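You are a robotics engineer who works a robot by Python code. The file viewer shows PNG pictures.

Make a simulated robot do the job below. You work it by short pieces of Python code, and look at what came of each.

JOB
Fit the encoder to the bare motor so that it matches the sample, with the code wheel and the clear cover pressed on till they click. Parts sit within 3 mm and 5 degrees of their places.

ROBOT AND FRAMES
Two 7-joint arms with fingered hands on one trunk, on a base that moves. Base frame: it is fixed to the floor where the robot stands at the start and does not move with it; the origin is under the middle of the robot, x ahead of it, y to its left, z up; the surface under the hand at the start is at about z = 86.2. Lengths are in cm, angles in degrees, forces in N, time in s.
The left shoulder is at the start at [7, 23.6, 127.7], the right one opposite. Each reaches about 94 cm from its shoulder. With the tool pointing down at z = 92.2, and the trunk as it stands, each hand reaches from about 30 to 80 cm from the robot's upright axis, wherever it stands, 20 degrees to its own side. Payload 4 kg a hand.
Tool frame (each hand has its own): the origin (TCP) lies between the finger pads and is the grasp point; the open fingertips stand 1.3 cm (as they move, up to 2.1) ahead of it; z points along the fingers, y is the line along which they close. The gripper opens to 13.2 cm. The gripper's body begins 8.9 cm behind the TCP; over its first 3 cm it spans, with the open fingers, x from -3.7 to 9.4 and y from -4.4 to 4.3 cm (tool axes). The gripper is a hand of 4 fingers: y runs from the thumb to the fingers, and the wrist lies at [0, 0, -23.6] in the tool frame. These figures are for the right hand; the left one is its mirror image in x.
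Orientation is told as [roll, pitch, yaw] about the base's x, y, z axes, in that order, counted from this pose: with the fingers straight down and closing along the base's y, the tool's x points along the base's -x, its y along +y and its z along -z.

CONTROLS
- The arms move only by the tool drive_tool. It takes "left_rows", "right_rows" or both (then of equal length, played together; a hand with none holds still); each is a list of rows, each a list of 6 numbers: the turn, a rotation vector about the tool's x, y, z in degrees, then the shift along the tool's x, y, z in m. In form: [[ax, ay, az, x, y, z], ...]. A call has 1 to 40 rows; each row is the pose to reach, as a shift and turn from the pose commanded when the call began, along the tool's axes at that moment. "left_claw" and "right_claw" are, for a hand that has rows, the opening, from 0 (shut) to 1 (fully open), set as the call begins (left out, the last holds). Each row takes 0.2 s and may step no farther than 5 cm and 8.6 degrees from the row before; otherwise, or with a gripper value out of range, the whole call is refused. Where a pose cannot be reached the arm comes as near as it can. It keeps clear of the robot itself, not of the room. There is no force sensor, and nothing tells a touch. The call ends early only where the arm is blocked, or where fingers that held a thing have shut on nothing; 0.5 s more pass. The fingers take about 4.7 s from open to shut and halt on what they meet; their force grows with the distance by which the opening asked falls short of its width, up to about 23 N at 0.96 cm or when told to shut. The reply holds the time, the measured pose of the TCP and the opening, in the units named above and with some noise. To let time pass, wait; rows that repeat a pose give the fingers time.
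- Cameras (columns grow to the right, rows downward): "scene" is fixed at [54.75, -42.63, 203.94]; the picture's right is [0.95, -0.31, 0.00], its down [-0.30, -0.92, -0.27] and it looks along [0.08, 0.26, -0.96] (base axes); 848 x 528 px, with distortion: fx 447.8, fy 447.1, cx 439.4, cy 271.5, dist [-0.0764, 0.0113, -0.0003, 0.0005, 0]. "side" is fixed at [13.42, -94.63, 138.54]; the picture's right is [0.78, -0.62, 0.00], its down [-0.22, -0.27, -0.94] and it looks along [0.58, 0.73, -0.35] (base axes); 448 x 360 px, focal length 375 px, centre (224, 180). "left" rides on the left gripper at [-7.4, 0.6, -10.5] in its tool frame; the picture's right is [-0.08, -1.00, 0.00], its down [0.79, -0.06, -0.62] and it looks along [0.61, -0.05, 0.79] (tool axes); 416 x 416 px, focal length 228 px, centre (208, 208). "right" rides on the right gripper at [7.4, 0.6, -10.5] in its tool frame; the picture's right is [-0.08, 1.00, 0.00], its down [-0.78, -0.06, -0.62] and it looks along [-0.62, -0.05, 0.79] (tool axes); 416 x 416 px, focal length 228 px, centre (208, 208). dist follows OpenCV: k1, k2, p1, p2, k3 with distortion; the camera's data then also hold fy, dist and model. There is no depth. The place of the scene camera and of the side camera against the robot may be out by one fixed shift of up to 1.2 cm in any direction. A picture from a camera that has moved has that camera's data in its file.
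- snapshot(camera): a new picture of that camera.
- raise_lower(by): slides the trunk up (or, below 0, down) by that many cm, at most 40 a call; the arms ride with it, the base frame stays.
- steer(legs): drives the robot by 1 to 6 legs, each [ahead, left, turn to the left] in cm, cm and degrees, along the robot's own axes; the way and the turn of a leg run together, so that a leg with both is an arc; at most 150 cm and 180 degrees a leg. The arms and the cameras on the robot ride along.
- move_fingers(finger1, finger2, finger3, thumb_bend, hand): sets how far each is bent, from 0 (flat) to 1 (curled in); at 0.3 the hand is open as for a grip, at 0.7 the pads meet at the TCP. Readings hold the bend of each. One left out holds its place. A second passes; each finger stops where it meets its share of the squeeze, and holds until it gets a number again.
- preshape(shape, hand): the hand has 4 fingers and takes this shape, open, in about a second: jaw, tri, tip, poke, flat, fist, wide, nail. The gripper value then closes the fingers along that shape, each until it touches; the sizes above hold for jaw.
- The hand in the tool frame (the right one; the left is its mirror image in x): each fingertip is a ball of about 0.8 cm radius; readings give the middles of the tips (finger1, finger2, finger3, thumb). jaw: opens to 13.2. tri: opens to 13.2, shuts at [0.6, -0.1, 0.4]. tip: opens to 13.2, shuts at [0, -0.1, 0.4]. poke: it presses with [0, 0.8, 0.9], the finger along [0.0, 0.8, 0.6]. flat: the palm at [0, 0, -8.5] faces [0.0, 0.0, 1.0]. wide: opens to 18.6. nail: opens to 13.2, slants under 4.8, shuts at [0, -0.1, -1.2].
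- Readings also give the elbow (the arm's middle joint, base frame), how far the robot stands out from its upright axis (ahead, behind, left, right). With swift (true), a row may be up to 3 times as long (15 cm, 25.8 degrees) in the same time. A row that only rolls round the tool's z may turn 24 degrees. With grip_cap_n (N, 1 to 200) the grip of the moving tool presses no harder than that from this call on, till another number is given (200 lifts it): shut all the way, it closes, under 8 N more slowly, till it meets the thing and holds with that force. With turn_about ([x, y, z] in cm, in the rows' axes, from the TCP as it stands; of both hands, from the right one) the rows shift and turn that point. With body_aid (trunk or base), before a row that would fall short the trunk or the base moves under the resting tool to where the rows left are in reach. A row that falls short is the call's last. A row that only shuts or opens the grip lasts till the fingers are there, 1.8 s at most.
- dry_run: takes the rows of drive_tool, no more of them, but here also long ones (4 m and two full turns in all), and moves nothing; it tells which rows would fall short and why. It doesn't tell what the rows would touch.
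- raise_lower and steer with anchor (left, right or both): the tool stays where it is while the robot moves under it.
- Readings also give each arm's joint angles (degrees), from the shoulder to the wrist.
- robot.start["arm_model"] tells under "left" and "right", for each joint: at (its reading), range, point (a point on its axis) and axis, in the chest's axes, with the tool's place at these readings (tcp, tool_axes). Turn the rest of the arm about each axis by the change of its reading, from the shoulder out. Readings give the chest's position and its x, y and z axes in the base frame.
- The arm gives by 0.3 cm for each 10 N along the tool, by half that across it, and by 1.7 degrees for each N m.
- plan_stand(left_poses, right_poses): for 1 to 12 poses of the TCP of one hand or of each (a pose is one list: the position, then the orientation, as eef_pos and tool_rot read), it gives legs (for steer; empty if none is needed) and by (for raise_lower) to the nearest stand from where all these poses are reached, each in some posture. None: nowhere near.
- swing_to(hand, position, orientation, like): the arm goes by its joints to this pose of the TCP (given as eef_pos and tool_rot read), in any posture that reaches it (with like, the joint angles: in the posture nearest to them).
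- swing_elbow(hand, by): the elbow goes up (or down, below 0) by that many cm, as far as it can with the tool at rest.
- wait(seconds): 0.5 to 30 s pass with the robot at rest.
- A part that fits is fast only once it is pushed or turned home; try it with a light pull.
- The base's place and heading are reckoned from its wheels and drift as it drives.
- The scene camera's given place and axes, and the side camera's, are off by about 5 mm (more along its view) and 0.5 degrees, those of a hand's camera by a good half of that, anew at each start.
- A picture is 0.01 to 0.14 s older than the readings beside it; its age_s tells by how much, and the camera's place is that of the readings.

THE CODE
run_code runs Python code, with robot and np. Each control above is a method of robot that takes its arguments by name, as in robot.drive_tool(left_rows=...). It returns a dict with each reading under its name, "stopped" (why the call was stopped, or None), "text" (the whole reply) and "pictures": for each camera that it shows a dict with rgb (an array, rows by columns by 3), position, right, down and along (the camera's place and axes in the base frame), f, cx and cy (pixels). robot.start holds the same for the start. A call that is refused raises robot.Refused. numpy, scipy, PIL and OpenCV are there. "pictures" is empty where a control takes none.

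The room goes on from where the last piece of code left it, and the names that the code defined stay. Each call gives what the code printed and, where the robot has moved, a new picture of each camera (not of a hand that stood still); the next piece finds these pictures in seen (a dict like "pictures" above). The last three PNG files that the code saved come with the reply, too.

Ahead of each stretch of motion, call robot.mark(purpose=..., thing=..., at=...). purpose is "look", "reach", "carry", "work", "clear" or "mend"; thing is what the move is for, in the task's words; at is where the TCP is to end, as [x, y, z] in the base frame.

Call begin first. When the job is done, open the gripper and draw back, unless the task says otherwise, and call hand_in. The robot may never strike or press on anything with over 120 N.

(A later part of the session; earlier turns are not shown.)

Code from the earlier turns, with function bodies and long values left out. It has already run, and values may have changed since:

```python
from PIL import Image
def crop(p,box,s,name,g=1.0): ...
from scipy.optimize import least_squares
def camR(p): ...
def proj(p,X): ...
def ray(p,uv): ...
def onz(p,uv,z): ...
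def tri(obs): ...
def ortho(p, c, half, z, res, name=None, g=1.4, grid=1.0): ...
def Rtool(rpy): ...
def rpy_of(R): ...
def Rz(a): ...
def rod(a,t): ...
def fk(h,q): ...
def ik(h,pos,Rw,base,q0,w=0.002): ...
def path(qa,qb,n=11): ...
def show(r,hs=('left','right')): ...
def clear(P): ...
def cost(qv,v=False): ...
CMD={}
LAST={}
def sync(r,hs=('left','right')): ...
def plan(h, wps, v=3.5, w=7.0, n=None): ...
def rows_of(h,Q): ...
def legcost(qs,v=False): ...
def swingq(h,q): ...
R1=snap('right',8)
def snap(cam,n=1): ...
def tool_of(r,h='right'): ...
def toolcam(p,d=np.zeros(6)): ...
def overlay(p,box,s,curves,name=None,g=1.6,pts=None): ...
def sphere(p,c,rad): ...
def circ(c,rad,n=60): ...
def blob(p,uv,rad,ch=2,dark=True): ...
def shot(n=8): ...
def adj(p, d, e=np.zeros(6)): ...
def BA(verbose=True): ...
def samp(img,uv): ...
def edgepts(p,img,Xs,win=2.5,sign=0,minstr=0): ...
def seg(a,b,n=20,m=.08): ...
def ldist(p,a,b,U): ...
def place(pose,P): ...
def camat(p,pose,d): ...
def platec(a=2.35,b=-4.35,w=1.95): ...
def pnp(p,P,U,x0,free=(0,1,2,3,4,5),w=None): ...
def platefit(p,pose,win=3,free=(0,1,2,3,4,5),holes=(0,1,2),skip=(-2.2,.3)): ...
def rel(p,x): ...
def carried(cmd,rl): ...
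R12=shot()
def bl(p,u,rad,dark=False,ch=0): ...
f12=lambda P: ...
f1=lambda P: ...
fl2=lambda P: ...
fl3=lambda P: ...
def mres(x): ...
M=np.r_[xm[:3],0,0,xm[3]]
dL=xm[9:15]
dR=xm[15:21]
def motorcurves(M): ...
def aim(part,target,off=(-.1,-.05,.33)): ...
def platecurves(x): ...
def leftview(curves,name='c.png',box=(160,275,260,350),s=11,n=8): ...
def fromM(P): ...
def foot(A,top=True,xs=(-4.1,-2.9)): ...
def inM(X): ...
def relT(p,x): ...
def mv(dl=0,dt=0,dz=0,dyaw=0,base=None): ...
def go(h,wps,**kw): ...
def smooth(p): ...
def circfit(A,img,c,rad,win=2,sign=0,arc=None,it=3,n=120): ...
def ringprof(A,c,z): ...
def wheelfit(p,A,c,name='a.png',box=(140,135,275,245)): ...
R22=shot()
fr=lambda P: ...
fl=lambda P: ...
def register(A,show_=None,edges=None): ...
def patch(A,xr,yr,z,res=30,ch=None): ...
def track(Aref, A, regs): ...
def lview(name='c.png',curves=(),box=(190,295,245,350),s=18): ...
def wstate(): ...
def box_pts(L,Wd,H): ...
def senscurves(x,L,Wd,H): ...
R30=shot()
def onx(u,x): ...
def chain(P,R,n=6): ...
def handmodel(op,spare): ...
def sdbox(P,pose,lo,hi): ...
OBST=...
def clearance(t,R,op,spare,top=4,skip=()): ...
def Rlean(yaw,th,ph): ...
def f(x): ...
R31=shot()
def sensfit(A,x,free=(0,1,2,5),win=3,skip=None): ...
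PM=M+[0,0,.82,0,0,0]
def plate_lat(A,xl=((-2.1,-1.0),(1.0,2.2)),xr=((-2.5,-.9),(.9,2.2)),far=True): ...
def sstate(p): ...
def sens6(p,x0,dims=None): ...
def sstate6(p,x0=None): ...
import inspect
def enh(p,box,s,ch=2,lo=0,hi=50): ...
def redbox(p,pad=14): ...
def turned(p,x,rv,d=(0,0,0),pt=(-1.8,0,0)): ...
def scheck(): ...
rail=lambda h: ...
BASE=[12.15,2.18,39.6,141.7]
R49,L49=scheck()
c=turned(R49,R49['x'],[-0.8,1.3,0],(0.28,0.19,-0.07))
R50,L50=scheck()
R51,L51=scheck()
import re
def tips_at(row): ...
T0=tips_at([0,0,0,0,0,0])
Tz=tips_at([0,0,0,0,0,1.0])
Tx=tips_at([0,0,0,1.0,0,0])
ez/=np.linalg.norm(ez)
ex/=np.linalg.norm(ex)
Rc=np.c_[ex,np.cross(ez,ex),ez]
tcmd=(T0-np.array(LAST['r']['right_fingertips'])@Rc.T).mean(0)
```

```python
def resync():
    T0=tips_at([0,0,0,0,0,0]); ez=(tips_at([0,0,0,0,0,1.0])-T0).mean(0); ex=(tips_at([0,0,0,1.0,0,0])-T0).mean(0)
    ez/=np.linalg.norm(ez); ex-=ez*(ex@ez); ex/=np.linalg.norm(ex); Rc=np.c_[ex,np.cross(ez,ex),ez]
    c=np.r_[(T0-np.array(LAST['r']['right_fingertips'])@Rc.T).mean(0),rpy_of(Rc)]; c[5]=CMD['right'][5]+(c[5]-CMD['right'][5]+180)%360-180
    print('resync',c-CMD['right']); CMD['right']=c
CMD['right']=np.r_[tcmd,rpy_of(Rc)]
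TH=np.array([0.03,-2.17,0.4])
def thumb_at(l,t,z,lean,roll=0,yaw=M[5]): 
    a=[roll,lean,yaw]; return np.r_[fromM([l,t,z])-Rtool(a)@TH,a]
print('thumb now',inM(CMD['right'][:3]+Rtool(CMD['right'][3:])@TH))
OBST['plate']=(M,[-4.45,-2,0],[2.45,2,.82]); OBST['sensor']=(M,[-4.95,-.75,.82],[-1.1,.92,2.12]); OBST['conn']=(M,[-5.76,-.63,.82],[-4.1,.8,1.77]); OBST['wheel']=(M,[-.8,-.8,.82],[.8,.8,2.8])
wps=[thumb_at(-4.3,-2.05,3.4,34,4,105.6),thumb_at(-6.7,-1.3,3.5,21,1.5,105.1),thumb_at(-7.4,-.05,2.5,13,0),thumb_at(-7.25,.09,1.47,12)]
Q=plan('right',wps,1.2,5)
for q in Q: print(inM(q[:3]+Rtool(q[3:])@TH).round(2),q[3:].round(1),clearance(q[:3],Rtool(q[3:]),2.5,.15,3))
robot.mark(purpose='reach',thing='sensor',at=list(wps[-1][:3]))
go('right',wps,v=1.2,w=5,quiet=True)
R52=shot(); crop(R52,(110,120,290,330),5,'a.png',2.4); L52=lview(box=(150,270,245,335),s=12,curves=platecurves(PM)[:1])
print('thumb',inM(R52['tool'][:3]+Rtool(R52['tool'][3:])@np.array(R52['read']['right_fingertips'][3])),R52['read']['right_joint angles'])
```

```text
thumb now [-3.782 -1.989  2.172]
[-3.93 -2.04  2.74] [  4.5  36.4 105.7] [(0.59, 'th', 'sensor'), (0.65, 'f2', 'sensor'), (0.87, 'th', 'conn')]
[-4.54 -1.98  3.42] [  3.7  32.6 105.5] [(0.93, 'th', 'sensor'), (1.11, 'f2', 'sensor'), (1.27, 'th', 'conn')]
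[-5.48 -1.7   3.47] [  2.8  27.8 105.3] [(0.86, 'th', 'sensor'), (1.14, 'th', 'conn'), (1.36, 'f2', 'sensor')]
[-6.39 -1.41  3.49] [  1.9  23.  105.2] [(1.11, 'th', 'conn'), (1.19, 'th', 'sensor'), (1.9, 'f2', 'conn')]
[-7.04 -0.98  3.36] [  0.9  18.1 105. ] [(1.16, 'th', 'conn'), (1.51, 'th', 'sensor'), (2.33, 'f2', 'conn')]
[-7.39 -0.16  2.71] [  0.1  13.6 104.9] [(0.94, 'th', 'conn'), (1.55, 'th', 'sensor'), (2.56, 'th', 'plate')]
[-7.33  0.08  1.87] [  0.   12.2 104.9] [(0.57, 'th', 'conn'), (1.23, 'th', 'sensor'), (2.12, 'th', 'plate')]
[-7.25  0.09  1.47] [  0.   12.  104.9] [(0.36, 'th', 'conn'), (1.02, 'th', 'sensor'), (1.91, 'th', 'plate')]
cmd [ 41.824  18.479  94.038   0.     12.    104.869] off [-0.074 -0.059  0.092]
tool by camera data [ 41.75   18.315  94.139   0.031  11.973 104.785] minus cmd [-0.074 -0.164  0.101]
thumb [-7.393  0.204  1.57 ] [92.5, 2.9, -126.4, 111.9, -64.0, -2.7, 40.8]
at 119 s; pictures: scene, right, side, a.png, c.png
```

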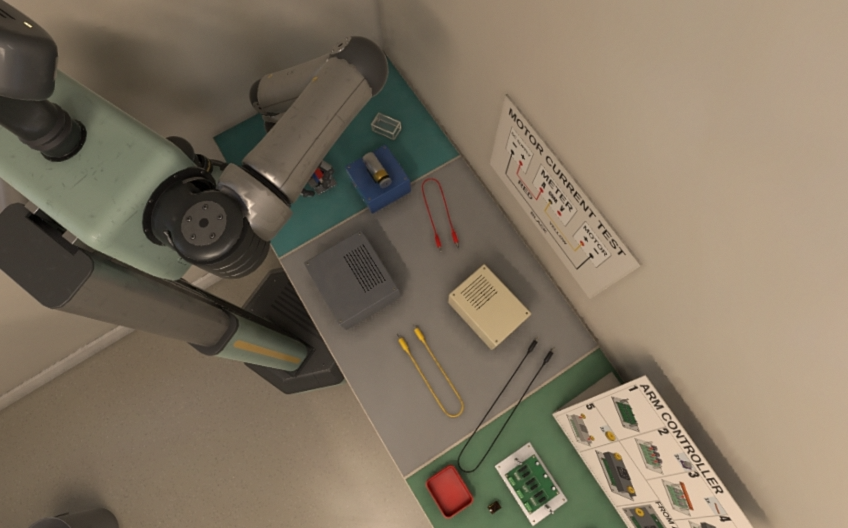

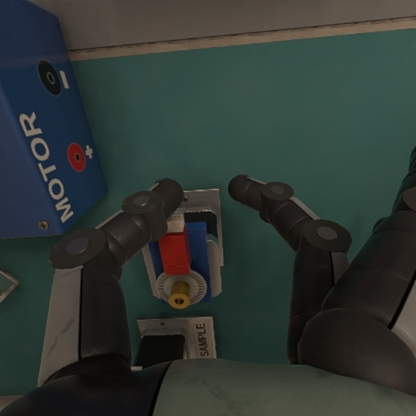

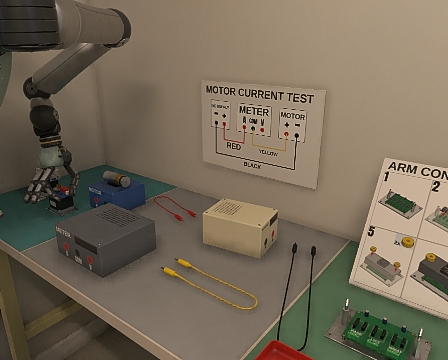

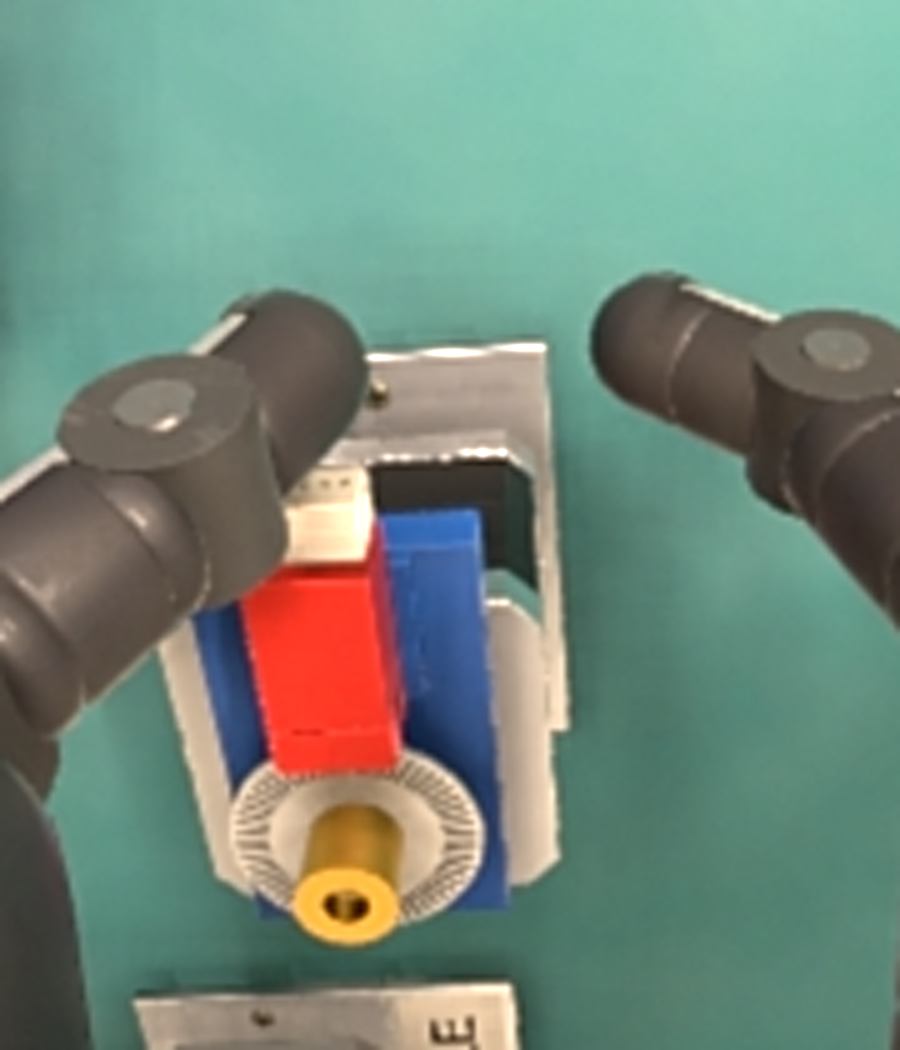

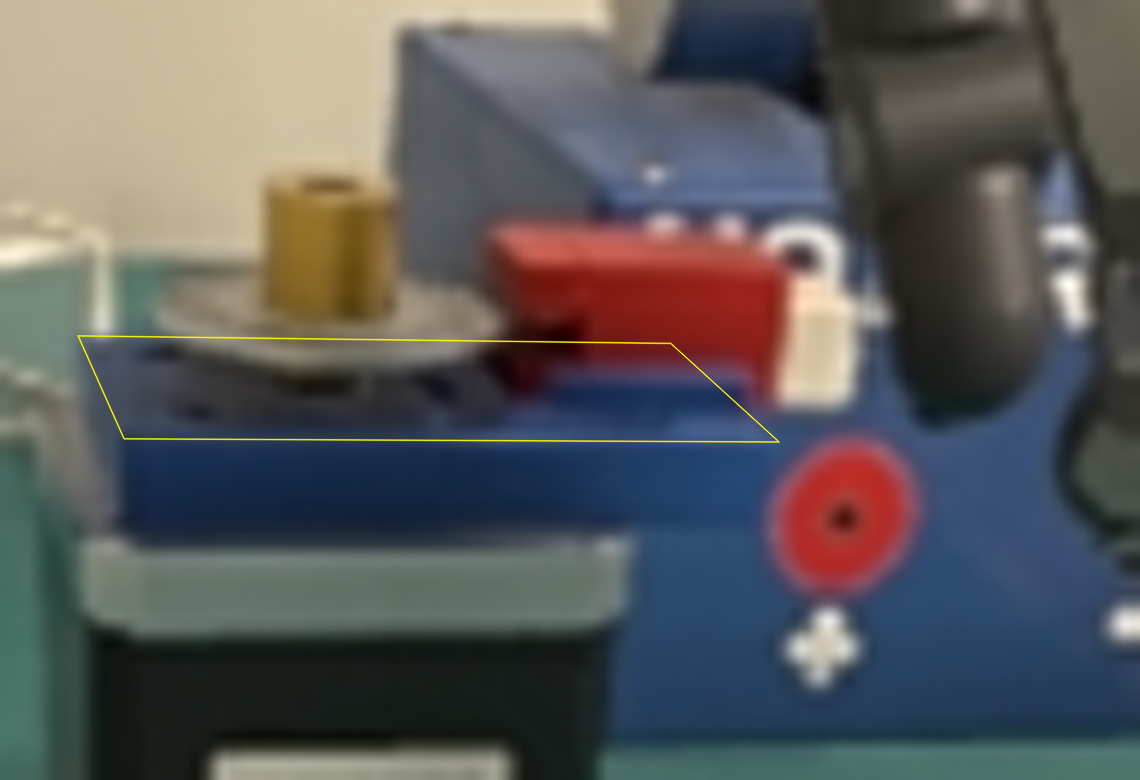

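```python
def pcheck(p,l0):
    A=adj(p,dR); F=A['F']
    h=np.r_[fromM([0,0,2.76]),.7]
    for w in (3,2): h,U=circfit(A,F[...,0],h[:3],h[3],w)
    h0=inM(h[:3]); out=[]
    U=edgepts(A,F[...,0]-F[...,1],fromM(seg([l0,-.7,2.12],[l0,.8,2.12],20,.1)),5)
    P=np.array([inM(onz(A,u,M[2]+2.12)) for u in U]); fr=np.median(P[:,0])
    th=inM(p['tool'][:3]+Rtool(p['tool'][3:])@np.array(p['read']['right_fingertips'][3]))
    print('hub',h0,h[3],'front',fr,'rel hub',fr-h0[0],'thumb',th,'thumb-front',th[0]-fr)
pcheck(R52,-1.9)
c=mv(1.33,-0.08,0)
robot.mark(purpose='work',thing='sensor',at=list(c[:3]))
go('right',[c],n=7,quiet=True)
R53=shot(); crop(R53,(110,120,290,330),5,'a.png',2.4); L53=lview(box=(150,270,245,335),s=12,curves=platecurves(PM)[:1]); pcheck(R53,-1.25)
```

```text
hub [ 0.067 -0.078  2.76 ] 0.7240957117174114 front -1.7415971105341939 rel hub -1.808513545543198 thumb [-7.393  0.204  1.57 ] thumb-front -5.651547860895128
cmd [ 41.56   19.785  94.038   0.     12.    104.869] off [ 0.15  -0.085 -0.018]
tool by camera data [ 41.735  19.65   94.039   0.079  12.084 104.807] minus cmd [ 0.175 -0.135  0.001]
hub [ 0.065 -0.163  2.76 ] 0.720394020817919 front -1.1104510800451437 rel hub -1.1753647512939474 thumb [-6.099 -0.124  1.468] thumb-front -4.988794936557785
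at 121 s; pictures: scene, right, side, a.png, c.png
```

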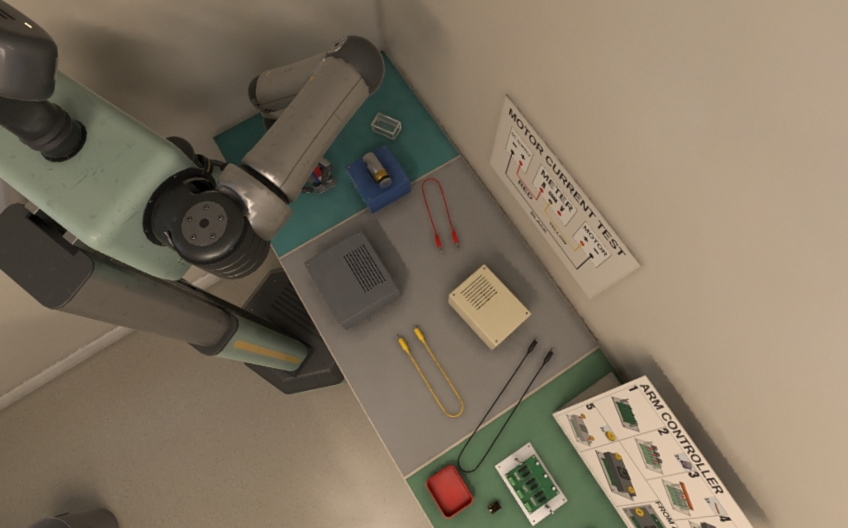

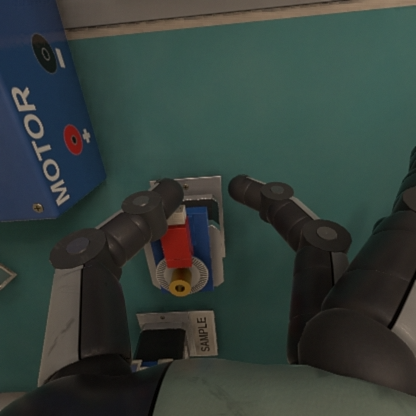

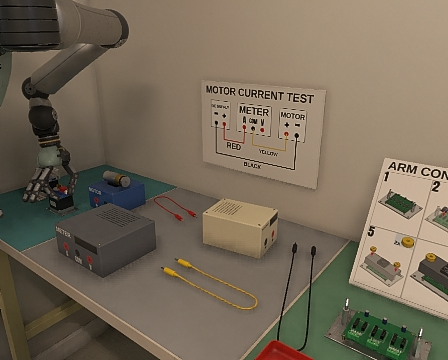

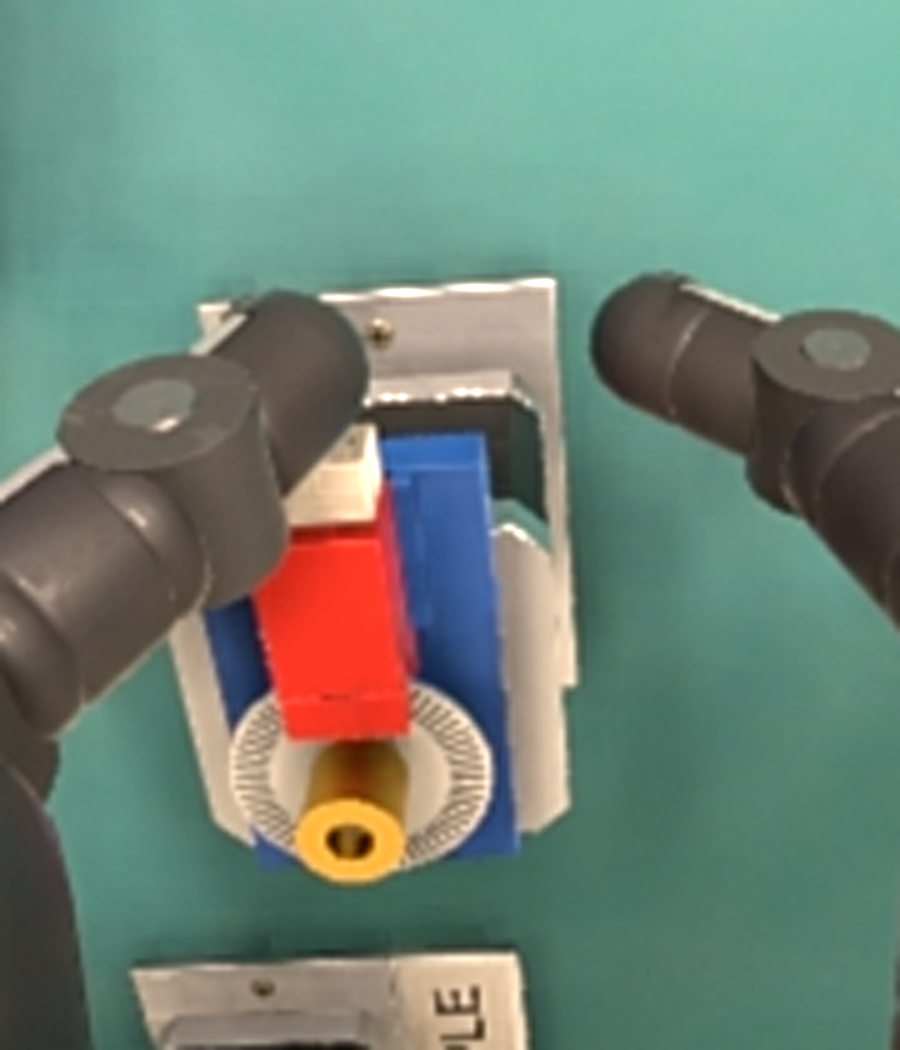

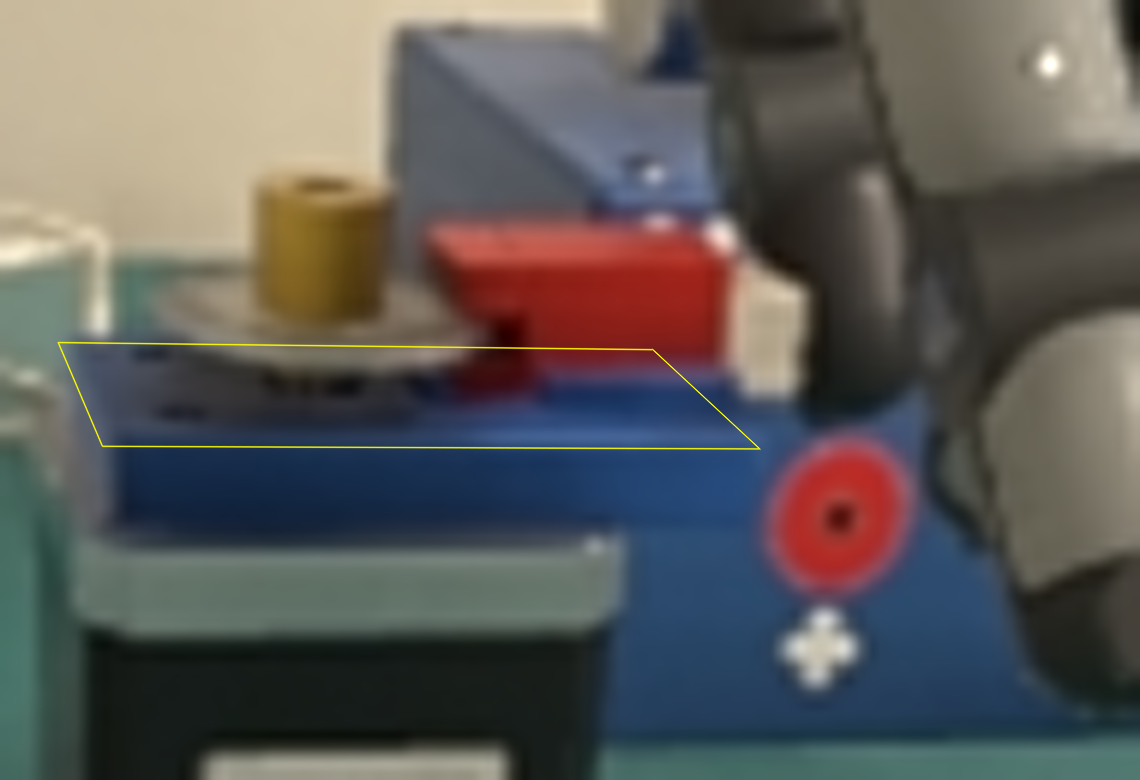

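```python
l=snap('left',30); Image.fromarray(crop(l,(160,265,416,365),6,None,1.8)[::-1,::-1]).save('c.png')
Ms=np.array([42.65,43.72,M[2],0,0,M[5]])
ims=[]
for n in ['R1','R2','R3','R11','R12','R16','R17','R22']:
    p=globals()[n]; A=adj(p,dR); u=proj(A,place(Ms,[-1,0,1.5])); print(n,u,np.linalg.norm(A['position']-Ms[:3]).round(1),(Rz(-M[5])@(A['position']-Ms[:3])).round(1))
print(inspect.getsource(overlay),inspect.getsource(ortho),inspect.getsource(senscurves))
```

```text
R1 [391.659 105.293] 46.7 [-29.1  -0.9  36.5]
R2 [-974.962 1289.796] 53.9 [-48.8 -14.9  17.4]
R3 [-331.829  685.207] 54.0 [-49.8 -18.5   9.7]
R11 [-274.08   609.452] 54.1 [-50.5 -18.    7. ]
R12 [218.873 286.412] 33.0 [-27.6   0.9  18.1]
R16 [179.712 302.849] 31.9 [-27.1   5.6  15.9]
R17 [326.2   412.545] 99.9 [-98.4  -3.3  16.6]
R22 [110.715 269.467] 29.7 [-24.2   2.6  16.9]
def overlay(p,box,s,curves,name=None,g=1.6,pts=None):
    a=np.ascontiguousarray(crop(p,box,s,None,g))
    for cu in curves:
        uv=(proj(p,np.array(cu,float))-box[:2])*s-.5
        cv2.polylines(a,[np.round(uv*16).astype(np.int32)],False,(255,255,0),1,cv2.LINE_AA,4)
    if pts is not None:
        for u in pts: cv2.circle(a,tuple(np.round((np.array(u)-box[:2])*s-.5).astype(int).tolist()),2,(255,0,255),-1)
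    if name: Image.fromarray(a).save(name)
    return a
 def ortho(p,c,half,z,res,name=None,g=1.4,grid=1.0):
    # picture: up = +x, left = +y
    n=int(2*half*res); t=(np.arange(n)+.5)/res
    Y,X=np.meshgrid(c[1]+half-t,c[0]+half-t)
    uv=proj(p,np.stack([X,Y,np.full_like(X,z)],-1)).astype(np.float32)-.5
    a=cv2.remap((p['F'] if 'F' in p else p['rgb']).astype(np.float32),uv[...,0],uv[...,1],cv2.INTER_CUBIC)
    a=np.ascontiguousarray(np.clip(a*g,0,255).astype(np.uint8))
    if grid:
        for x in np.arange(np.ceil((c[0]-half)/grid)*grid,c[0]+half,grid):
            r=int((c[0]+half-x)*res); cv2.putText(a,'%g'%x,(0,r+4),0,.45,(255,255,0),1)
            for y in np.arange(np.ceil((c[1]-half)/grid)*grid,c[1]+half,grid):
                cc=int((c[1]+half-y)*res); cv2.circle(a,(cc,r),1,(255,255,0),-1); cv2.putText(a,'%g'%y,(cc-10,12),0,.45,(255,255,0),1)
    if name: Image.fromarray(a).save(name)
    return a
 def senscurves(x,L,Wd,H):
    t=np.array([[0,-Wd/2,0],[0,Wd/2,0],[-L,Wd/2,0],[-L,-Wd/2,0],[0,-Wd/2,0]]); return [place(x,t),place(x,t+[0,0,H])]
at 121 s; pictures: c.png
```

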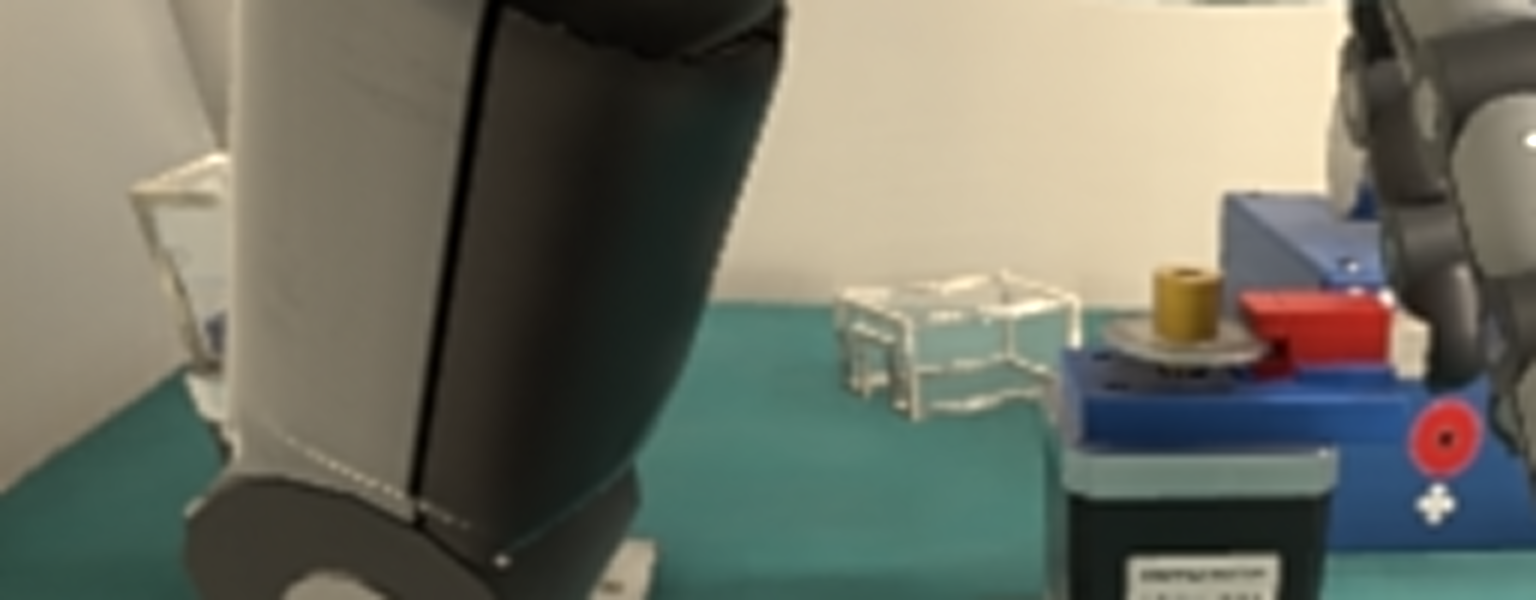

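```python
def enc_curves(Mx,l):
    s=np.r_[place(Mx,[l,0,.82]),Mx[3:]]
    con=place(s,np.array([[-3.85,-.71,.95],[-3.85,.71,.95],[-3.85,.71,0],[-3.85,-.71,0],[-3.85,-.71,.95]]))
    a=np.linspace(0,2*np.pi,40); hub=place(Mx,np.c_[.7*np.cos(a),.7*np.sin(a),2.76+0*a])
    return [senscurves(s,3.03,1.64,1.3)[1],con,hub]
def hubfit(A,Mx):
    F=A['F']; h=np.r_[place(Mx,[0,0,2.76]),.7]
    u=proj(A,h[:3]); return u
ims=[]
for p,Mx in ((R12,Ms),(R22,Ms),(R1,Ms)):
    A=adj(p,dR); u=proj(A,place(Mx,[-2,0,1.5])).round().astype(int); box=(u[0]-18,u[1]-24,u[0]+18,u[1]+24)
    ims.append(np.vstack([overlay(A,box,12,[],None,2),overlay(A,box,12,enc_curves(Mx,-1.15),None,2)]))
Image.fromarray(np.hstack(ims)).save('a.png')
A=adj(R53,dR); overlay(A,(145,190,225,305),9,enc_curves(np.r_[fromM([.065,-.16,0]),M[3:]],-1.15),'b.png',2.2);
```

```text
at 121 s; pictures: a.png, b.png
```

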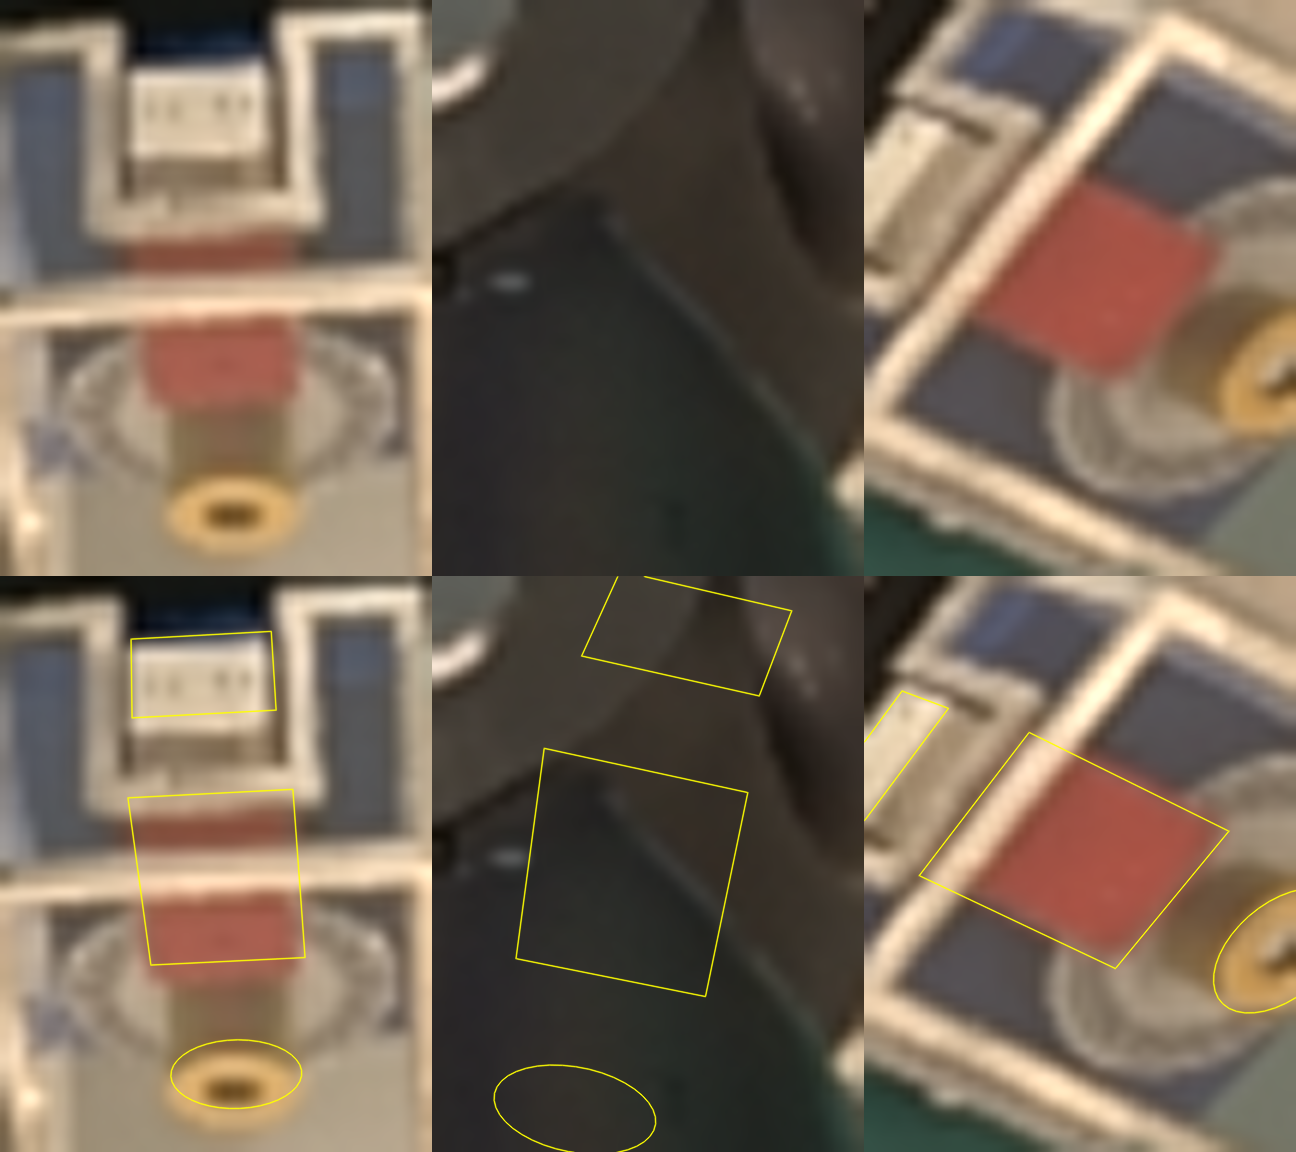

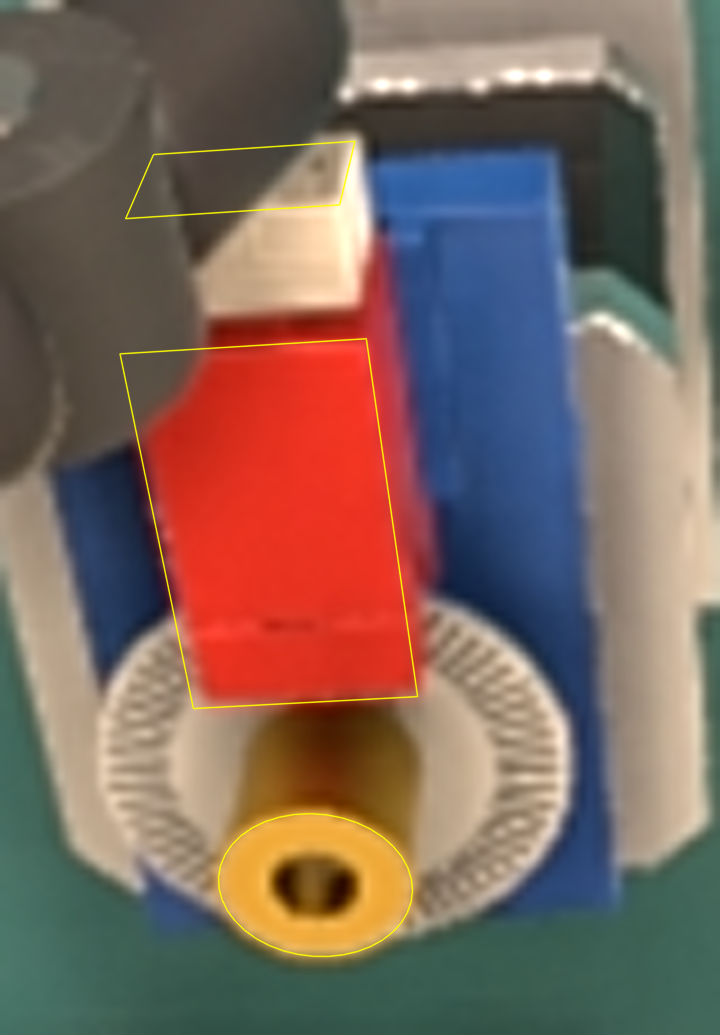

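```python
c=mv(0.13,-0.02,0)
robot.mark(purpose='work',thing='sensor',at=list(c[:3]))
go('right',[c],n=2,quiet=True)
R54=shot(); L54=lview(box=(150,270,245,335),s=12); pcheck(R54,-1.15); print(R54['read']['right_fingertips'])
L54=snap('left',30); S54=snap('scene',30)
VW={'R1':adj(R1,dR),'R12':adj(R12,dR),'R30':adj(R30,dR),'R31':adj(R31,dR),'L':adj(L54,dL),'S':S54}
ims=[];BX={}
for n,A in VW.items():
    u=proj(A,np.array([64,35,88.])).round().astype(int); d=np.linalg.norm(A['position']-[64,35,88]); print(n,u,d)
    F=np.pad(A['F'],((100,100),(100,100),(0,0))); h=50 if n[0]=='R' else 25
    u=np.clip(u,-50,460); BX[n]=(u[0]-h,u[1]-h,250/h)
    ims.append(crop({'F':F},(u[0]+100-h,u[1]+100-h,u[0]+100+h,u[1]+100+h),250/h,None,2))
Image.fromarray(np.vstack([np.hstack(ims[:3]),np.hstack(ims[3:])])).save('a.png')
```

```text
cmd [ 41.546  19.916  94.038   0.     12.    104.869] off [ 0.094 -0.296 -0.038]
tool by camera data [ 41.779  19.697  94.009   0.05   12.062 104.713] minus cmd [ 0.233 -0.219 -0.03 ]
hub [ 0.074 -0.158  2.76 ] 0.7210700953107199 front -1.073732203384427 rel hub -1.1479421818722078 thumb [-6.057 -0.138  1.539] thumb-front -4.983052122927807
[[2.34, 10.21, -1.15], [0.0, 2.12, 0.55], [-2.19, 10.24, -1.23], [0.04, -2.13, 0.3]]
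R1 [249 166] 46.839222476242604
R12 [ 56 190] 32.52254581252319
R30 [217 272] 25.76393164585271
R31 [299 411] 22.201049339778425
L [254 307] 54.85587400470591
S [389 131] 139.83650489053272
at 122 s; pictures: scene, side, c.png, a.png
```

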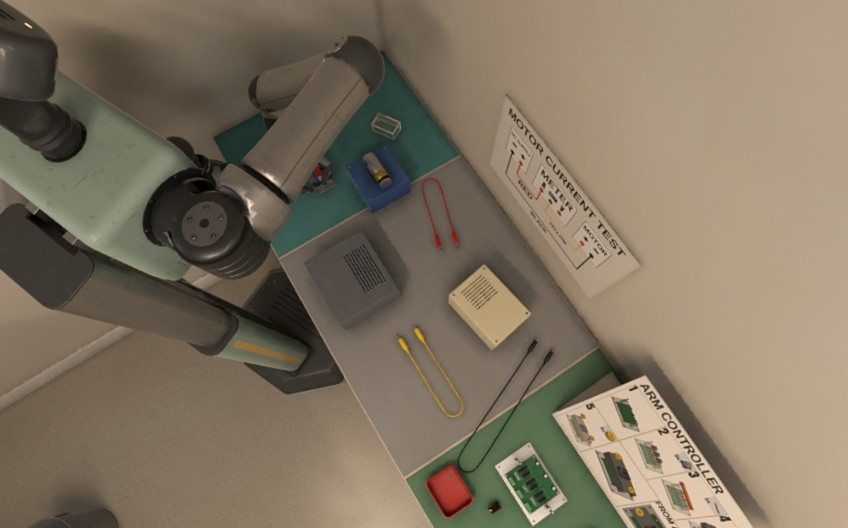

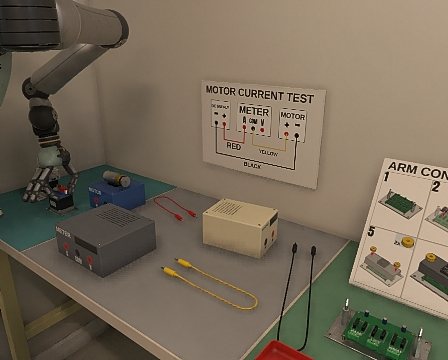

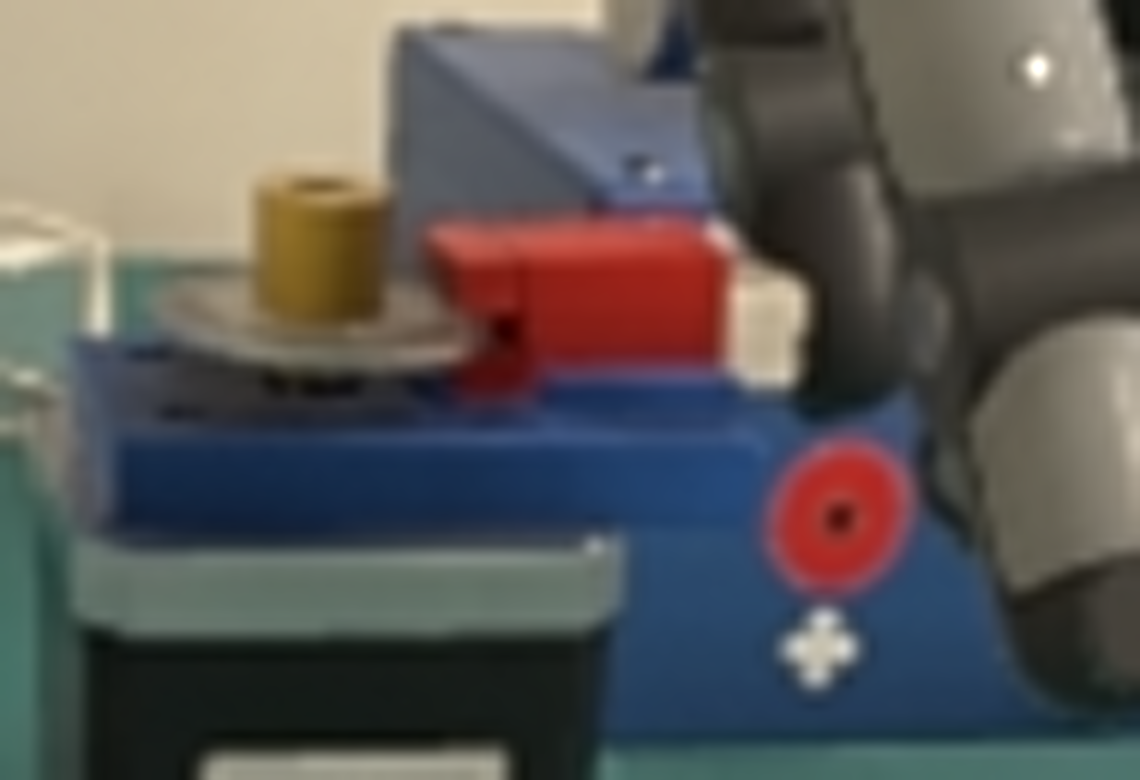

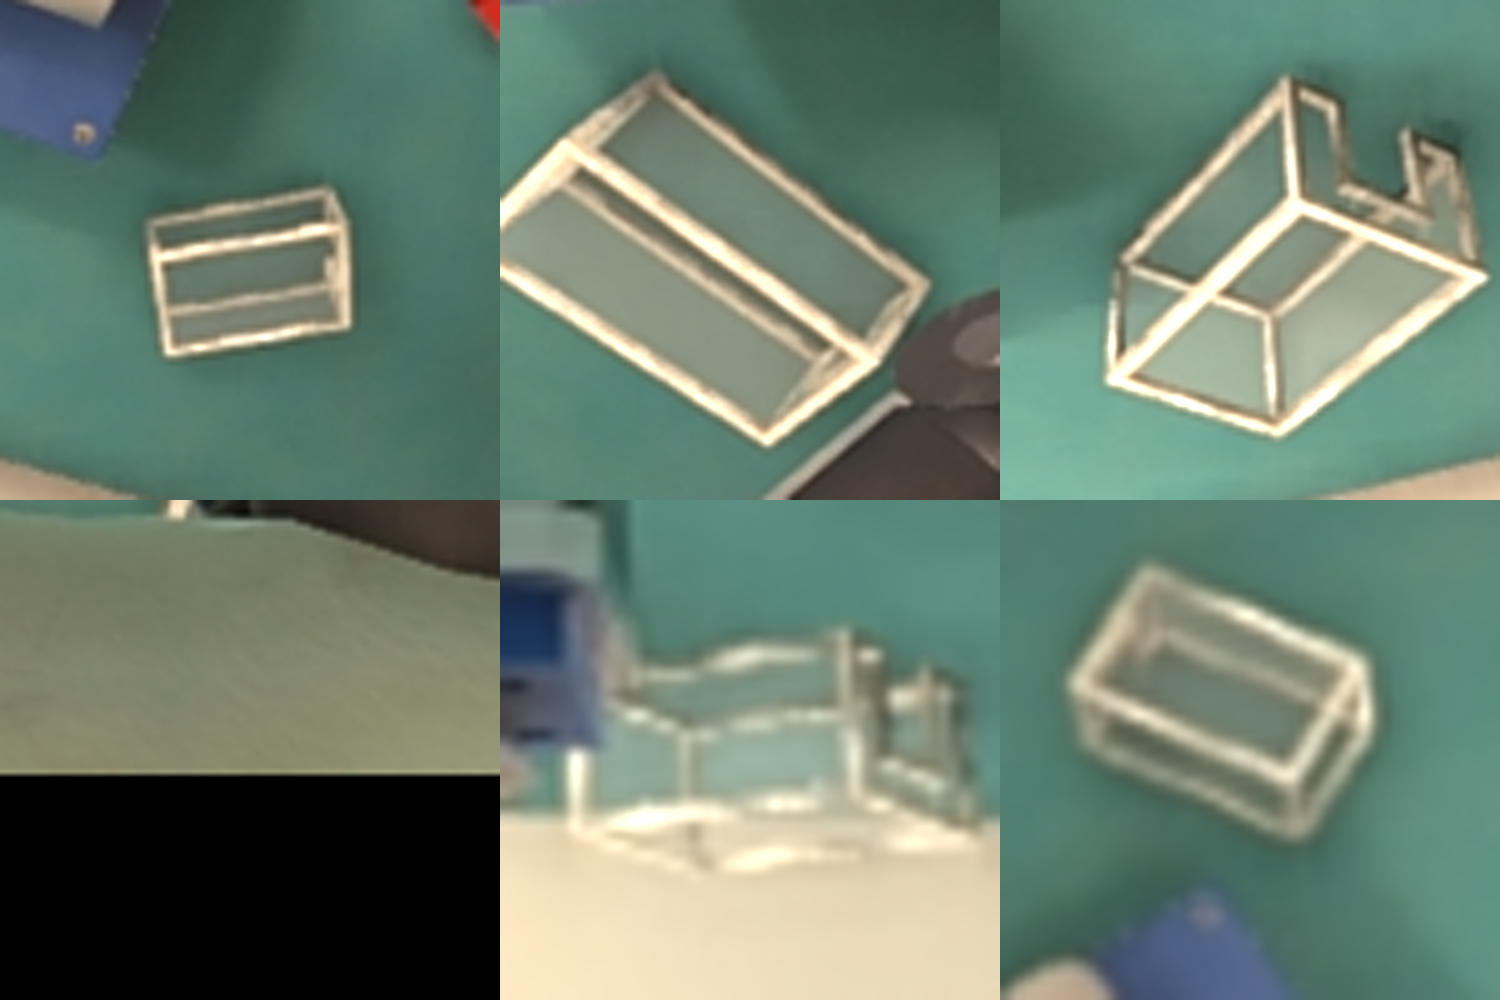

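```python
def pk(n,u): return np.array(u)/BX[n][2]+BX[n][:2]
A=VW['R30']
for u in [(287,73),(458,146),(117,258)]: print(onz(A,pk('R30',u),86.25))
def cbox(d): return np.array([[sx*d[0]/2,sy*d[1]/2,sz*d[2]] for sx in(-1,1) for sy in(-1,1) for sz in(0,1)])
CE=[(i,j) for i in range(8) for j in range(i+1,8) if bin(i^j).count('1')==1]
OB={'R30':[(287,73),(491,277),(458,146),(279,438),(105,381),(117,258)],'R12':[(156,68),(433,283),(266,448)],'R1':[(329,185),(146,220),(166,358),(352,328),(350,221)]}
x=np.array([64,35,86.25,0,0,-45.]); d=np.array([7.35,4.5,3.5])
def cres(y):
    x=np.r_[y[:3],0,0,y[3]]; out=[]
    for k,(n,us) in enumerate(OB.items()):
        P=proj(VW[n],place(x,cbox(y[4:7]))+y[7+3*k:10+3*k])
        for u in us:
            e=P-pk(n,u); out+=list(e[np.argmin(np.linalg.norm(e,axis=1))])
    return np.r_[out,y[7:]*3]
s=least_squares(cres,np.r_[x[:3],-45,d,np.zeros(9)]); print(s.x,np.abs(s.fun).max())
XC=np.r_[s.x[:3],0,0,s.x[3]]; DC=s.x[4:7]
def covcurves(x,d): P=place(x,cbox(d)); return [P[list(e)] for e in CE]
overlay(VW['R30'],(182,230,272,315),12,covcurves(np.r_[XC[:3]+s.x[7:10],XC[3:]],DC),'a.png',2)
crop(R12,(185,250,250,330),14,'b.png',2);
```

```text
[60.522 36.469 86.25 ]
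[63.619 39.787 86.25 ]
[65.964 31.326 86.25 ]
[ 64.817  35.623  86.337 -43.94    7.448   4.636   3.313  -0.049  -0.062  -0.073   0.083   0.035   0.038  -0.034   0.027   0.035] 0.5522624738111688
at 122 s; pictures: a.png, b.png
```

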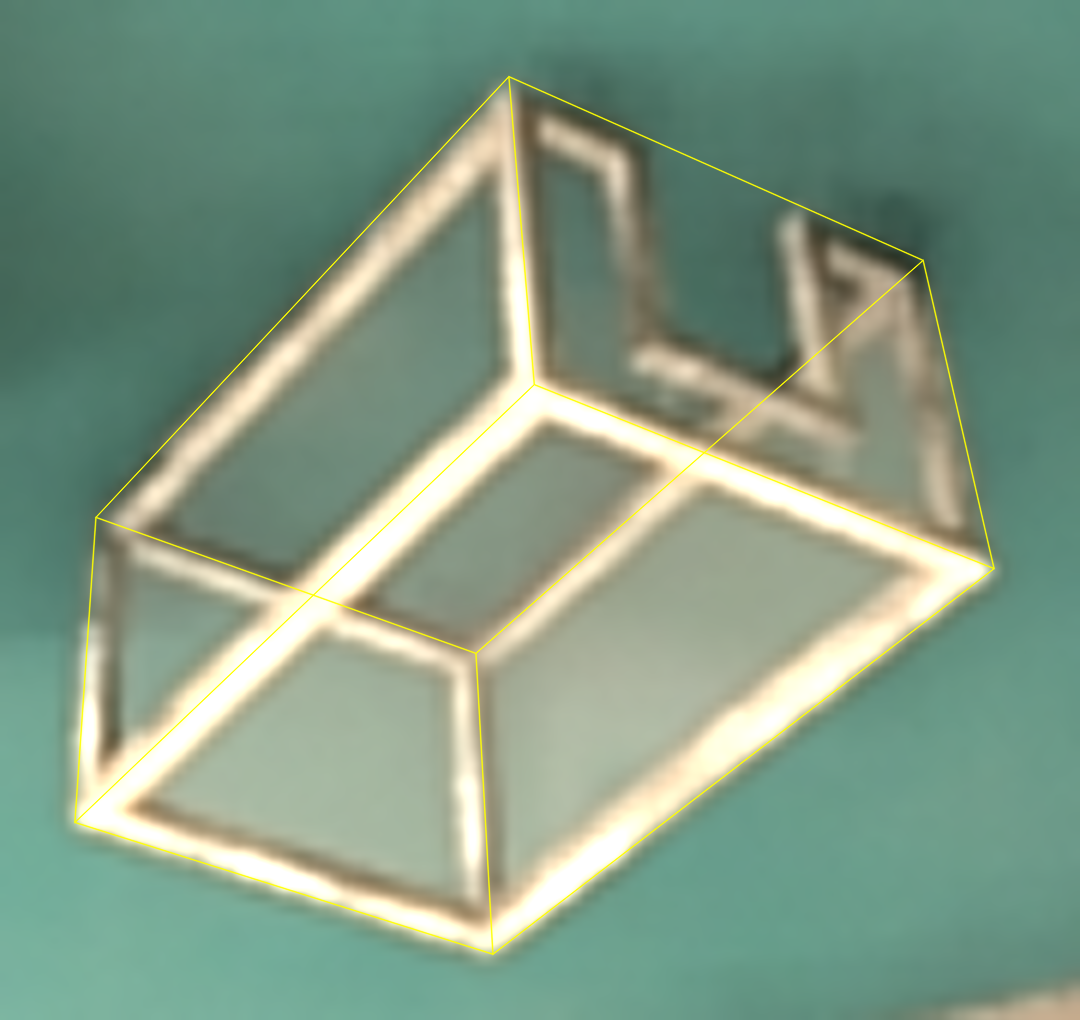

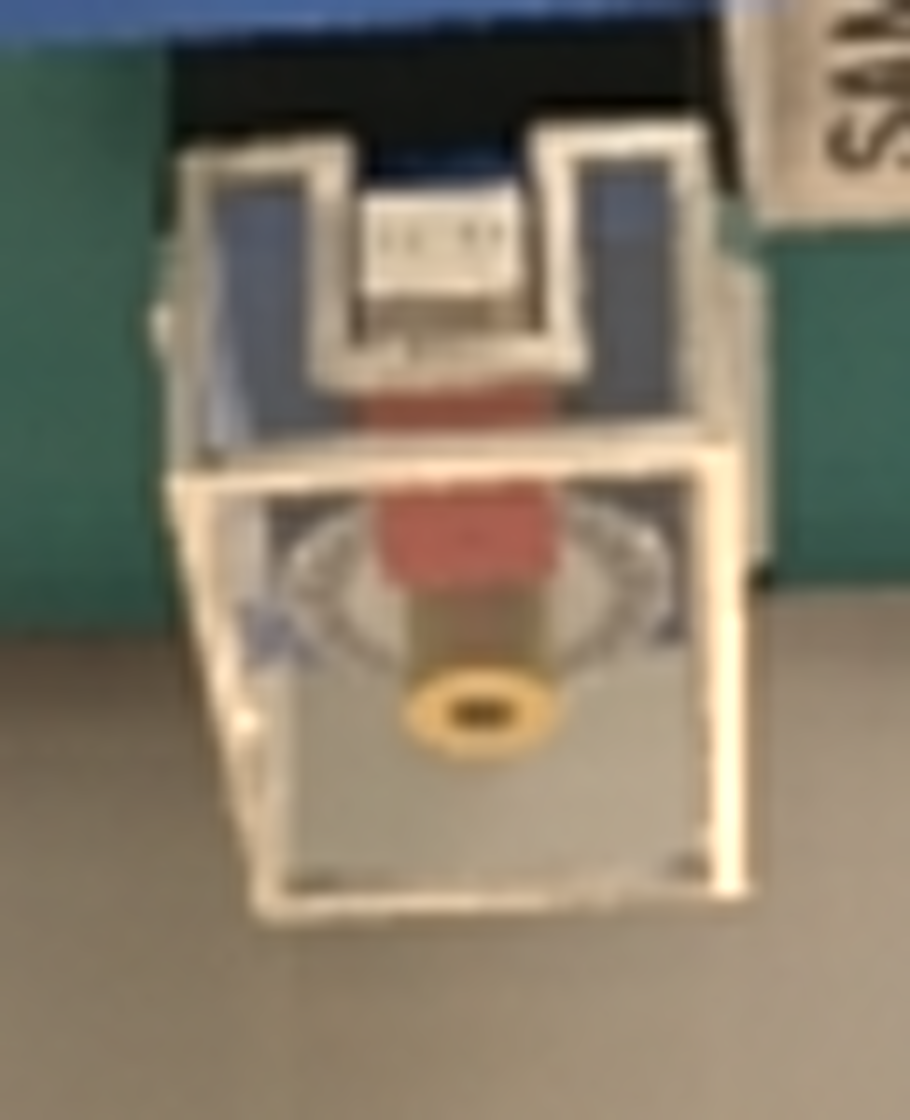

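```python
A=VW['R12']; o=np.array([185,250]); us=np.array([(178,150),(707,117),(165,478),(742,443),(250,922),(754,902)])/14+o; uh=np.array([482,712])/14+o
def sres(y):
    P=proj(A,place(np.r_[y[:3],0,0,y[3]],cbox([DC[0],y[4],y[5]]))); out=[]
    for u in us: e=P-u; out+=list(e[np.argmin(np.linalg.norm(e,axis=1))])
    return np.r_[out,proj(A,place(np.r_[y[:3],0,0,y[3]],[1.0,0,y[6]]))-uh]
s=least_squares(sres,np.r_[place(Ms,[-1,0,.1]),M[5],4.6,3.3,2.6]); print('sample',s.x,np.abs(s.fun).max())
w1,w2,w3=[onz(S54,np.array(u,float),86.2) for u in ((383,50),(598,346),(214,137))]; print(w1,w2,w3,[inM(w) for w in (w1,w2,w3)])
q=np.array(LAST['r']['right_joint angles'])
for P in ([41.7,19.2,98,0,8,108],[53,28,101,0,3,122],[64.8,35.6,94,0,0,136],[64.8,35.6,88.9,0,0,136],[64,35.3,98,0,0,150],[58,33,101,0,0,190],[50,29,101,0,0,240],[42.43,25,99,0,0,284.9],[42.43,25,94.9,0,0,284.9]):
    q,e,pts=ik('right',P[:3],Rtool(P[3:]),BASE,q); print(P,q.round(0),round(e,3),'elbow',inM(pts[3]).round(0))
```

```text
sample [ 43.025  42.372  92.586 104.883   4.653   3.24    2.752] 0.3999954843060607
[70.645 66.54  86.2  ] [ 98.59  -43.005  86.2  ] [12.215 51.731 86.2  ] [array([ 31.918, -37.929,  -5.983]), array([-81.13 , -36.828,  -5.983]), array([32.599, 22.345, -5.983])]
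[41.7, 19.2, 98, 0, 8, 108] [  97.    6. -123.  118.  -64.   -3.   40.] 0.0 elbow [-20. -13.  52.]
[53, 28, 101, 0, 3, 122] [ 104.   10. -127.  100.  -57.    8.    6.] 0.001 elbow [-23. -14.  56.]
[64.8, 35.6, 94, 0, 0, 136] [  94.   -0. -141.   63.  -43.   25.  -25.] 0.001 elbow [-17. -12.  50.]
[64.8, 35.6, 88.9, 0, 0, 136] [  87.   -3. -144.   55.  -41.   25.  -26.] 0.0 elbow [-16. -11.  45.]
[64, 35.3, 98, 0, 0, 150] [ 101.    1. -143.   71.  -42.   26.  -34.] 0.0 elbow [-18. -12.  54.]
[58, 33, 101, 0, 0, 190] [ 111.   -1. -146.   89.  -34.   22.  -60.] 0.0 elbow [-18. -10.  60.]
[50, 29, 101, 0, 0, 240] [ 118.   -5. -147.  106.  -27.   14.  -96.] 0.0 elbow [-16.  -8.  63.]
[42.43, 25, 99, 0, 0, 284.9] [ 120.  -13. -147.  116.  -22.    5. -129.] 0.0 elbow [-12.  -5.  64.]
[42.43, 25, 94.9, 0, 0, 284.9] [ 111.  -12. -147.  112.  -26.    1. -132.] 0.0 elbow [-12.  -7.  59.]
at 122 s; pictures: none, as the robot has not moved
```

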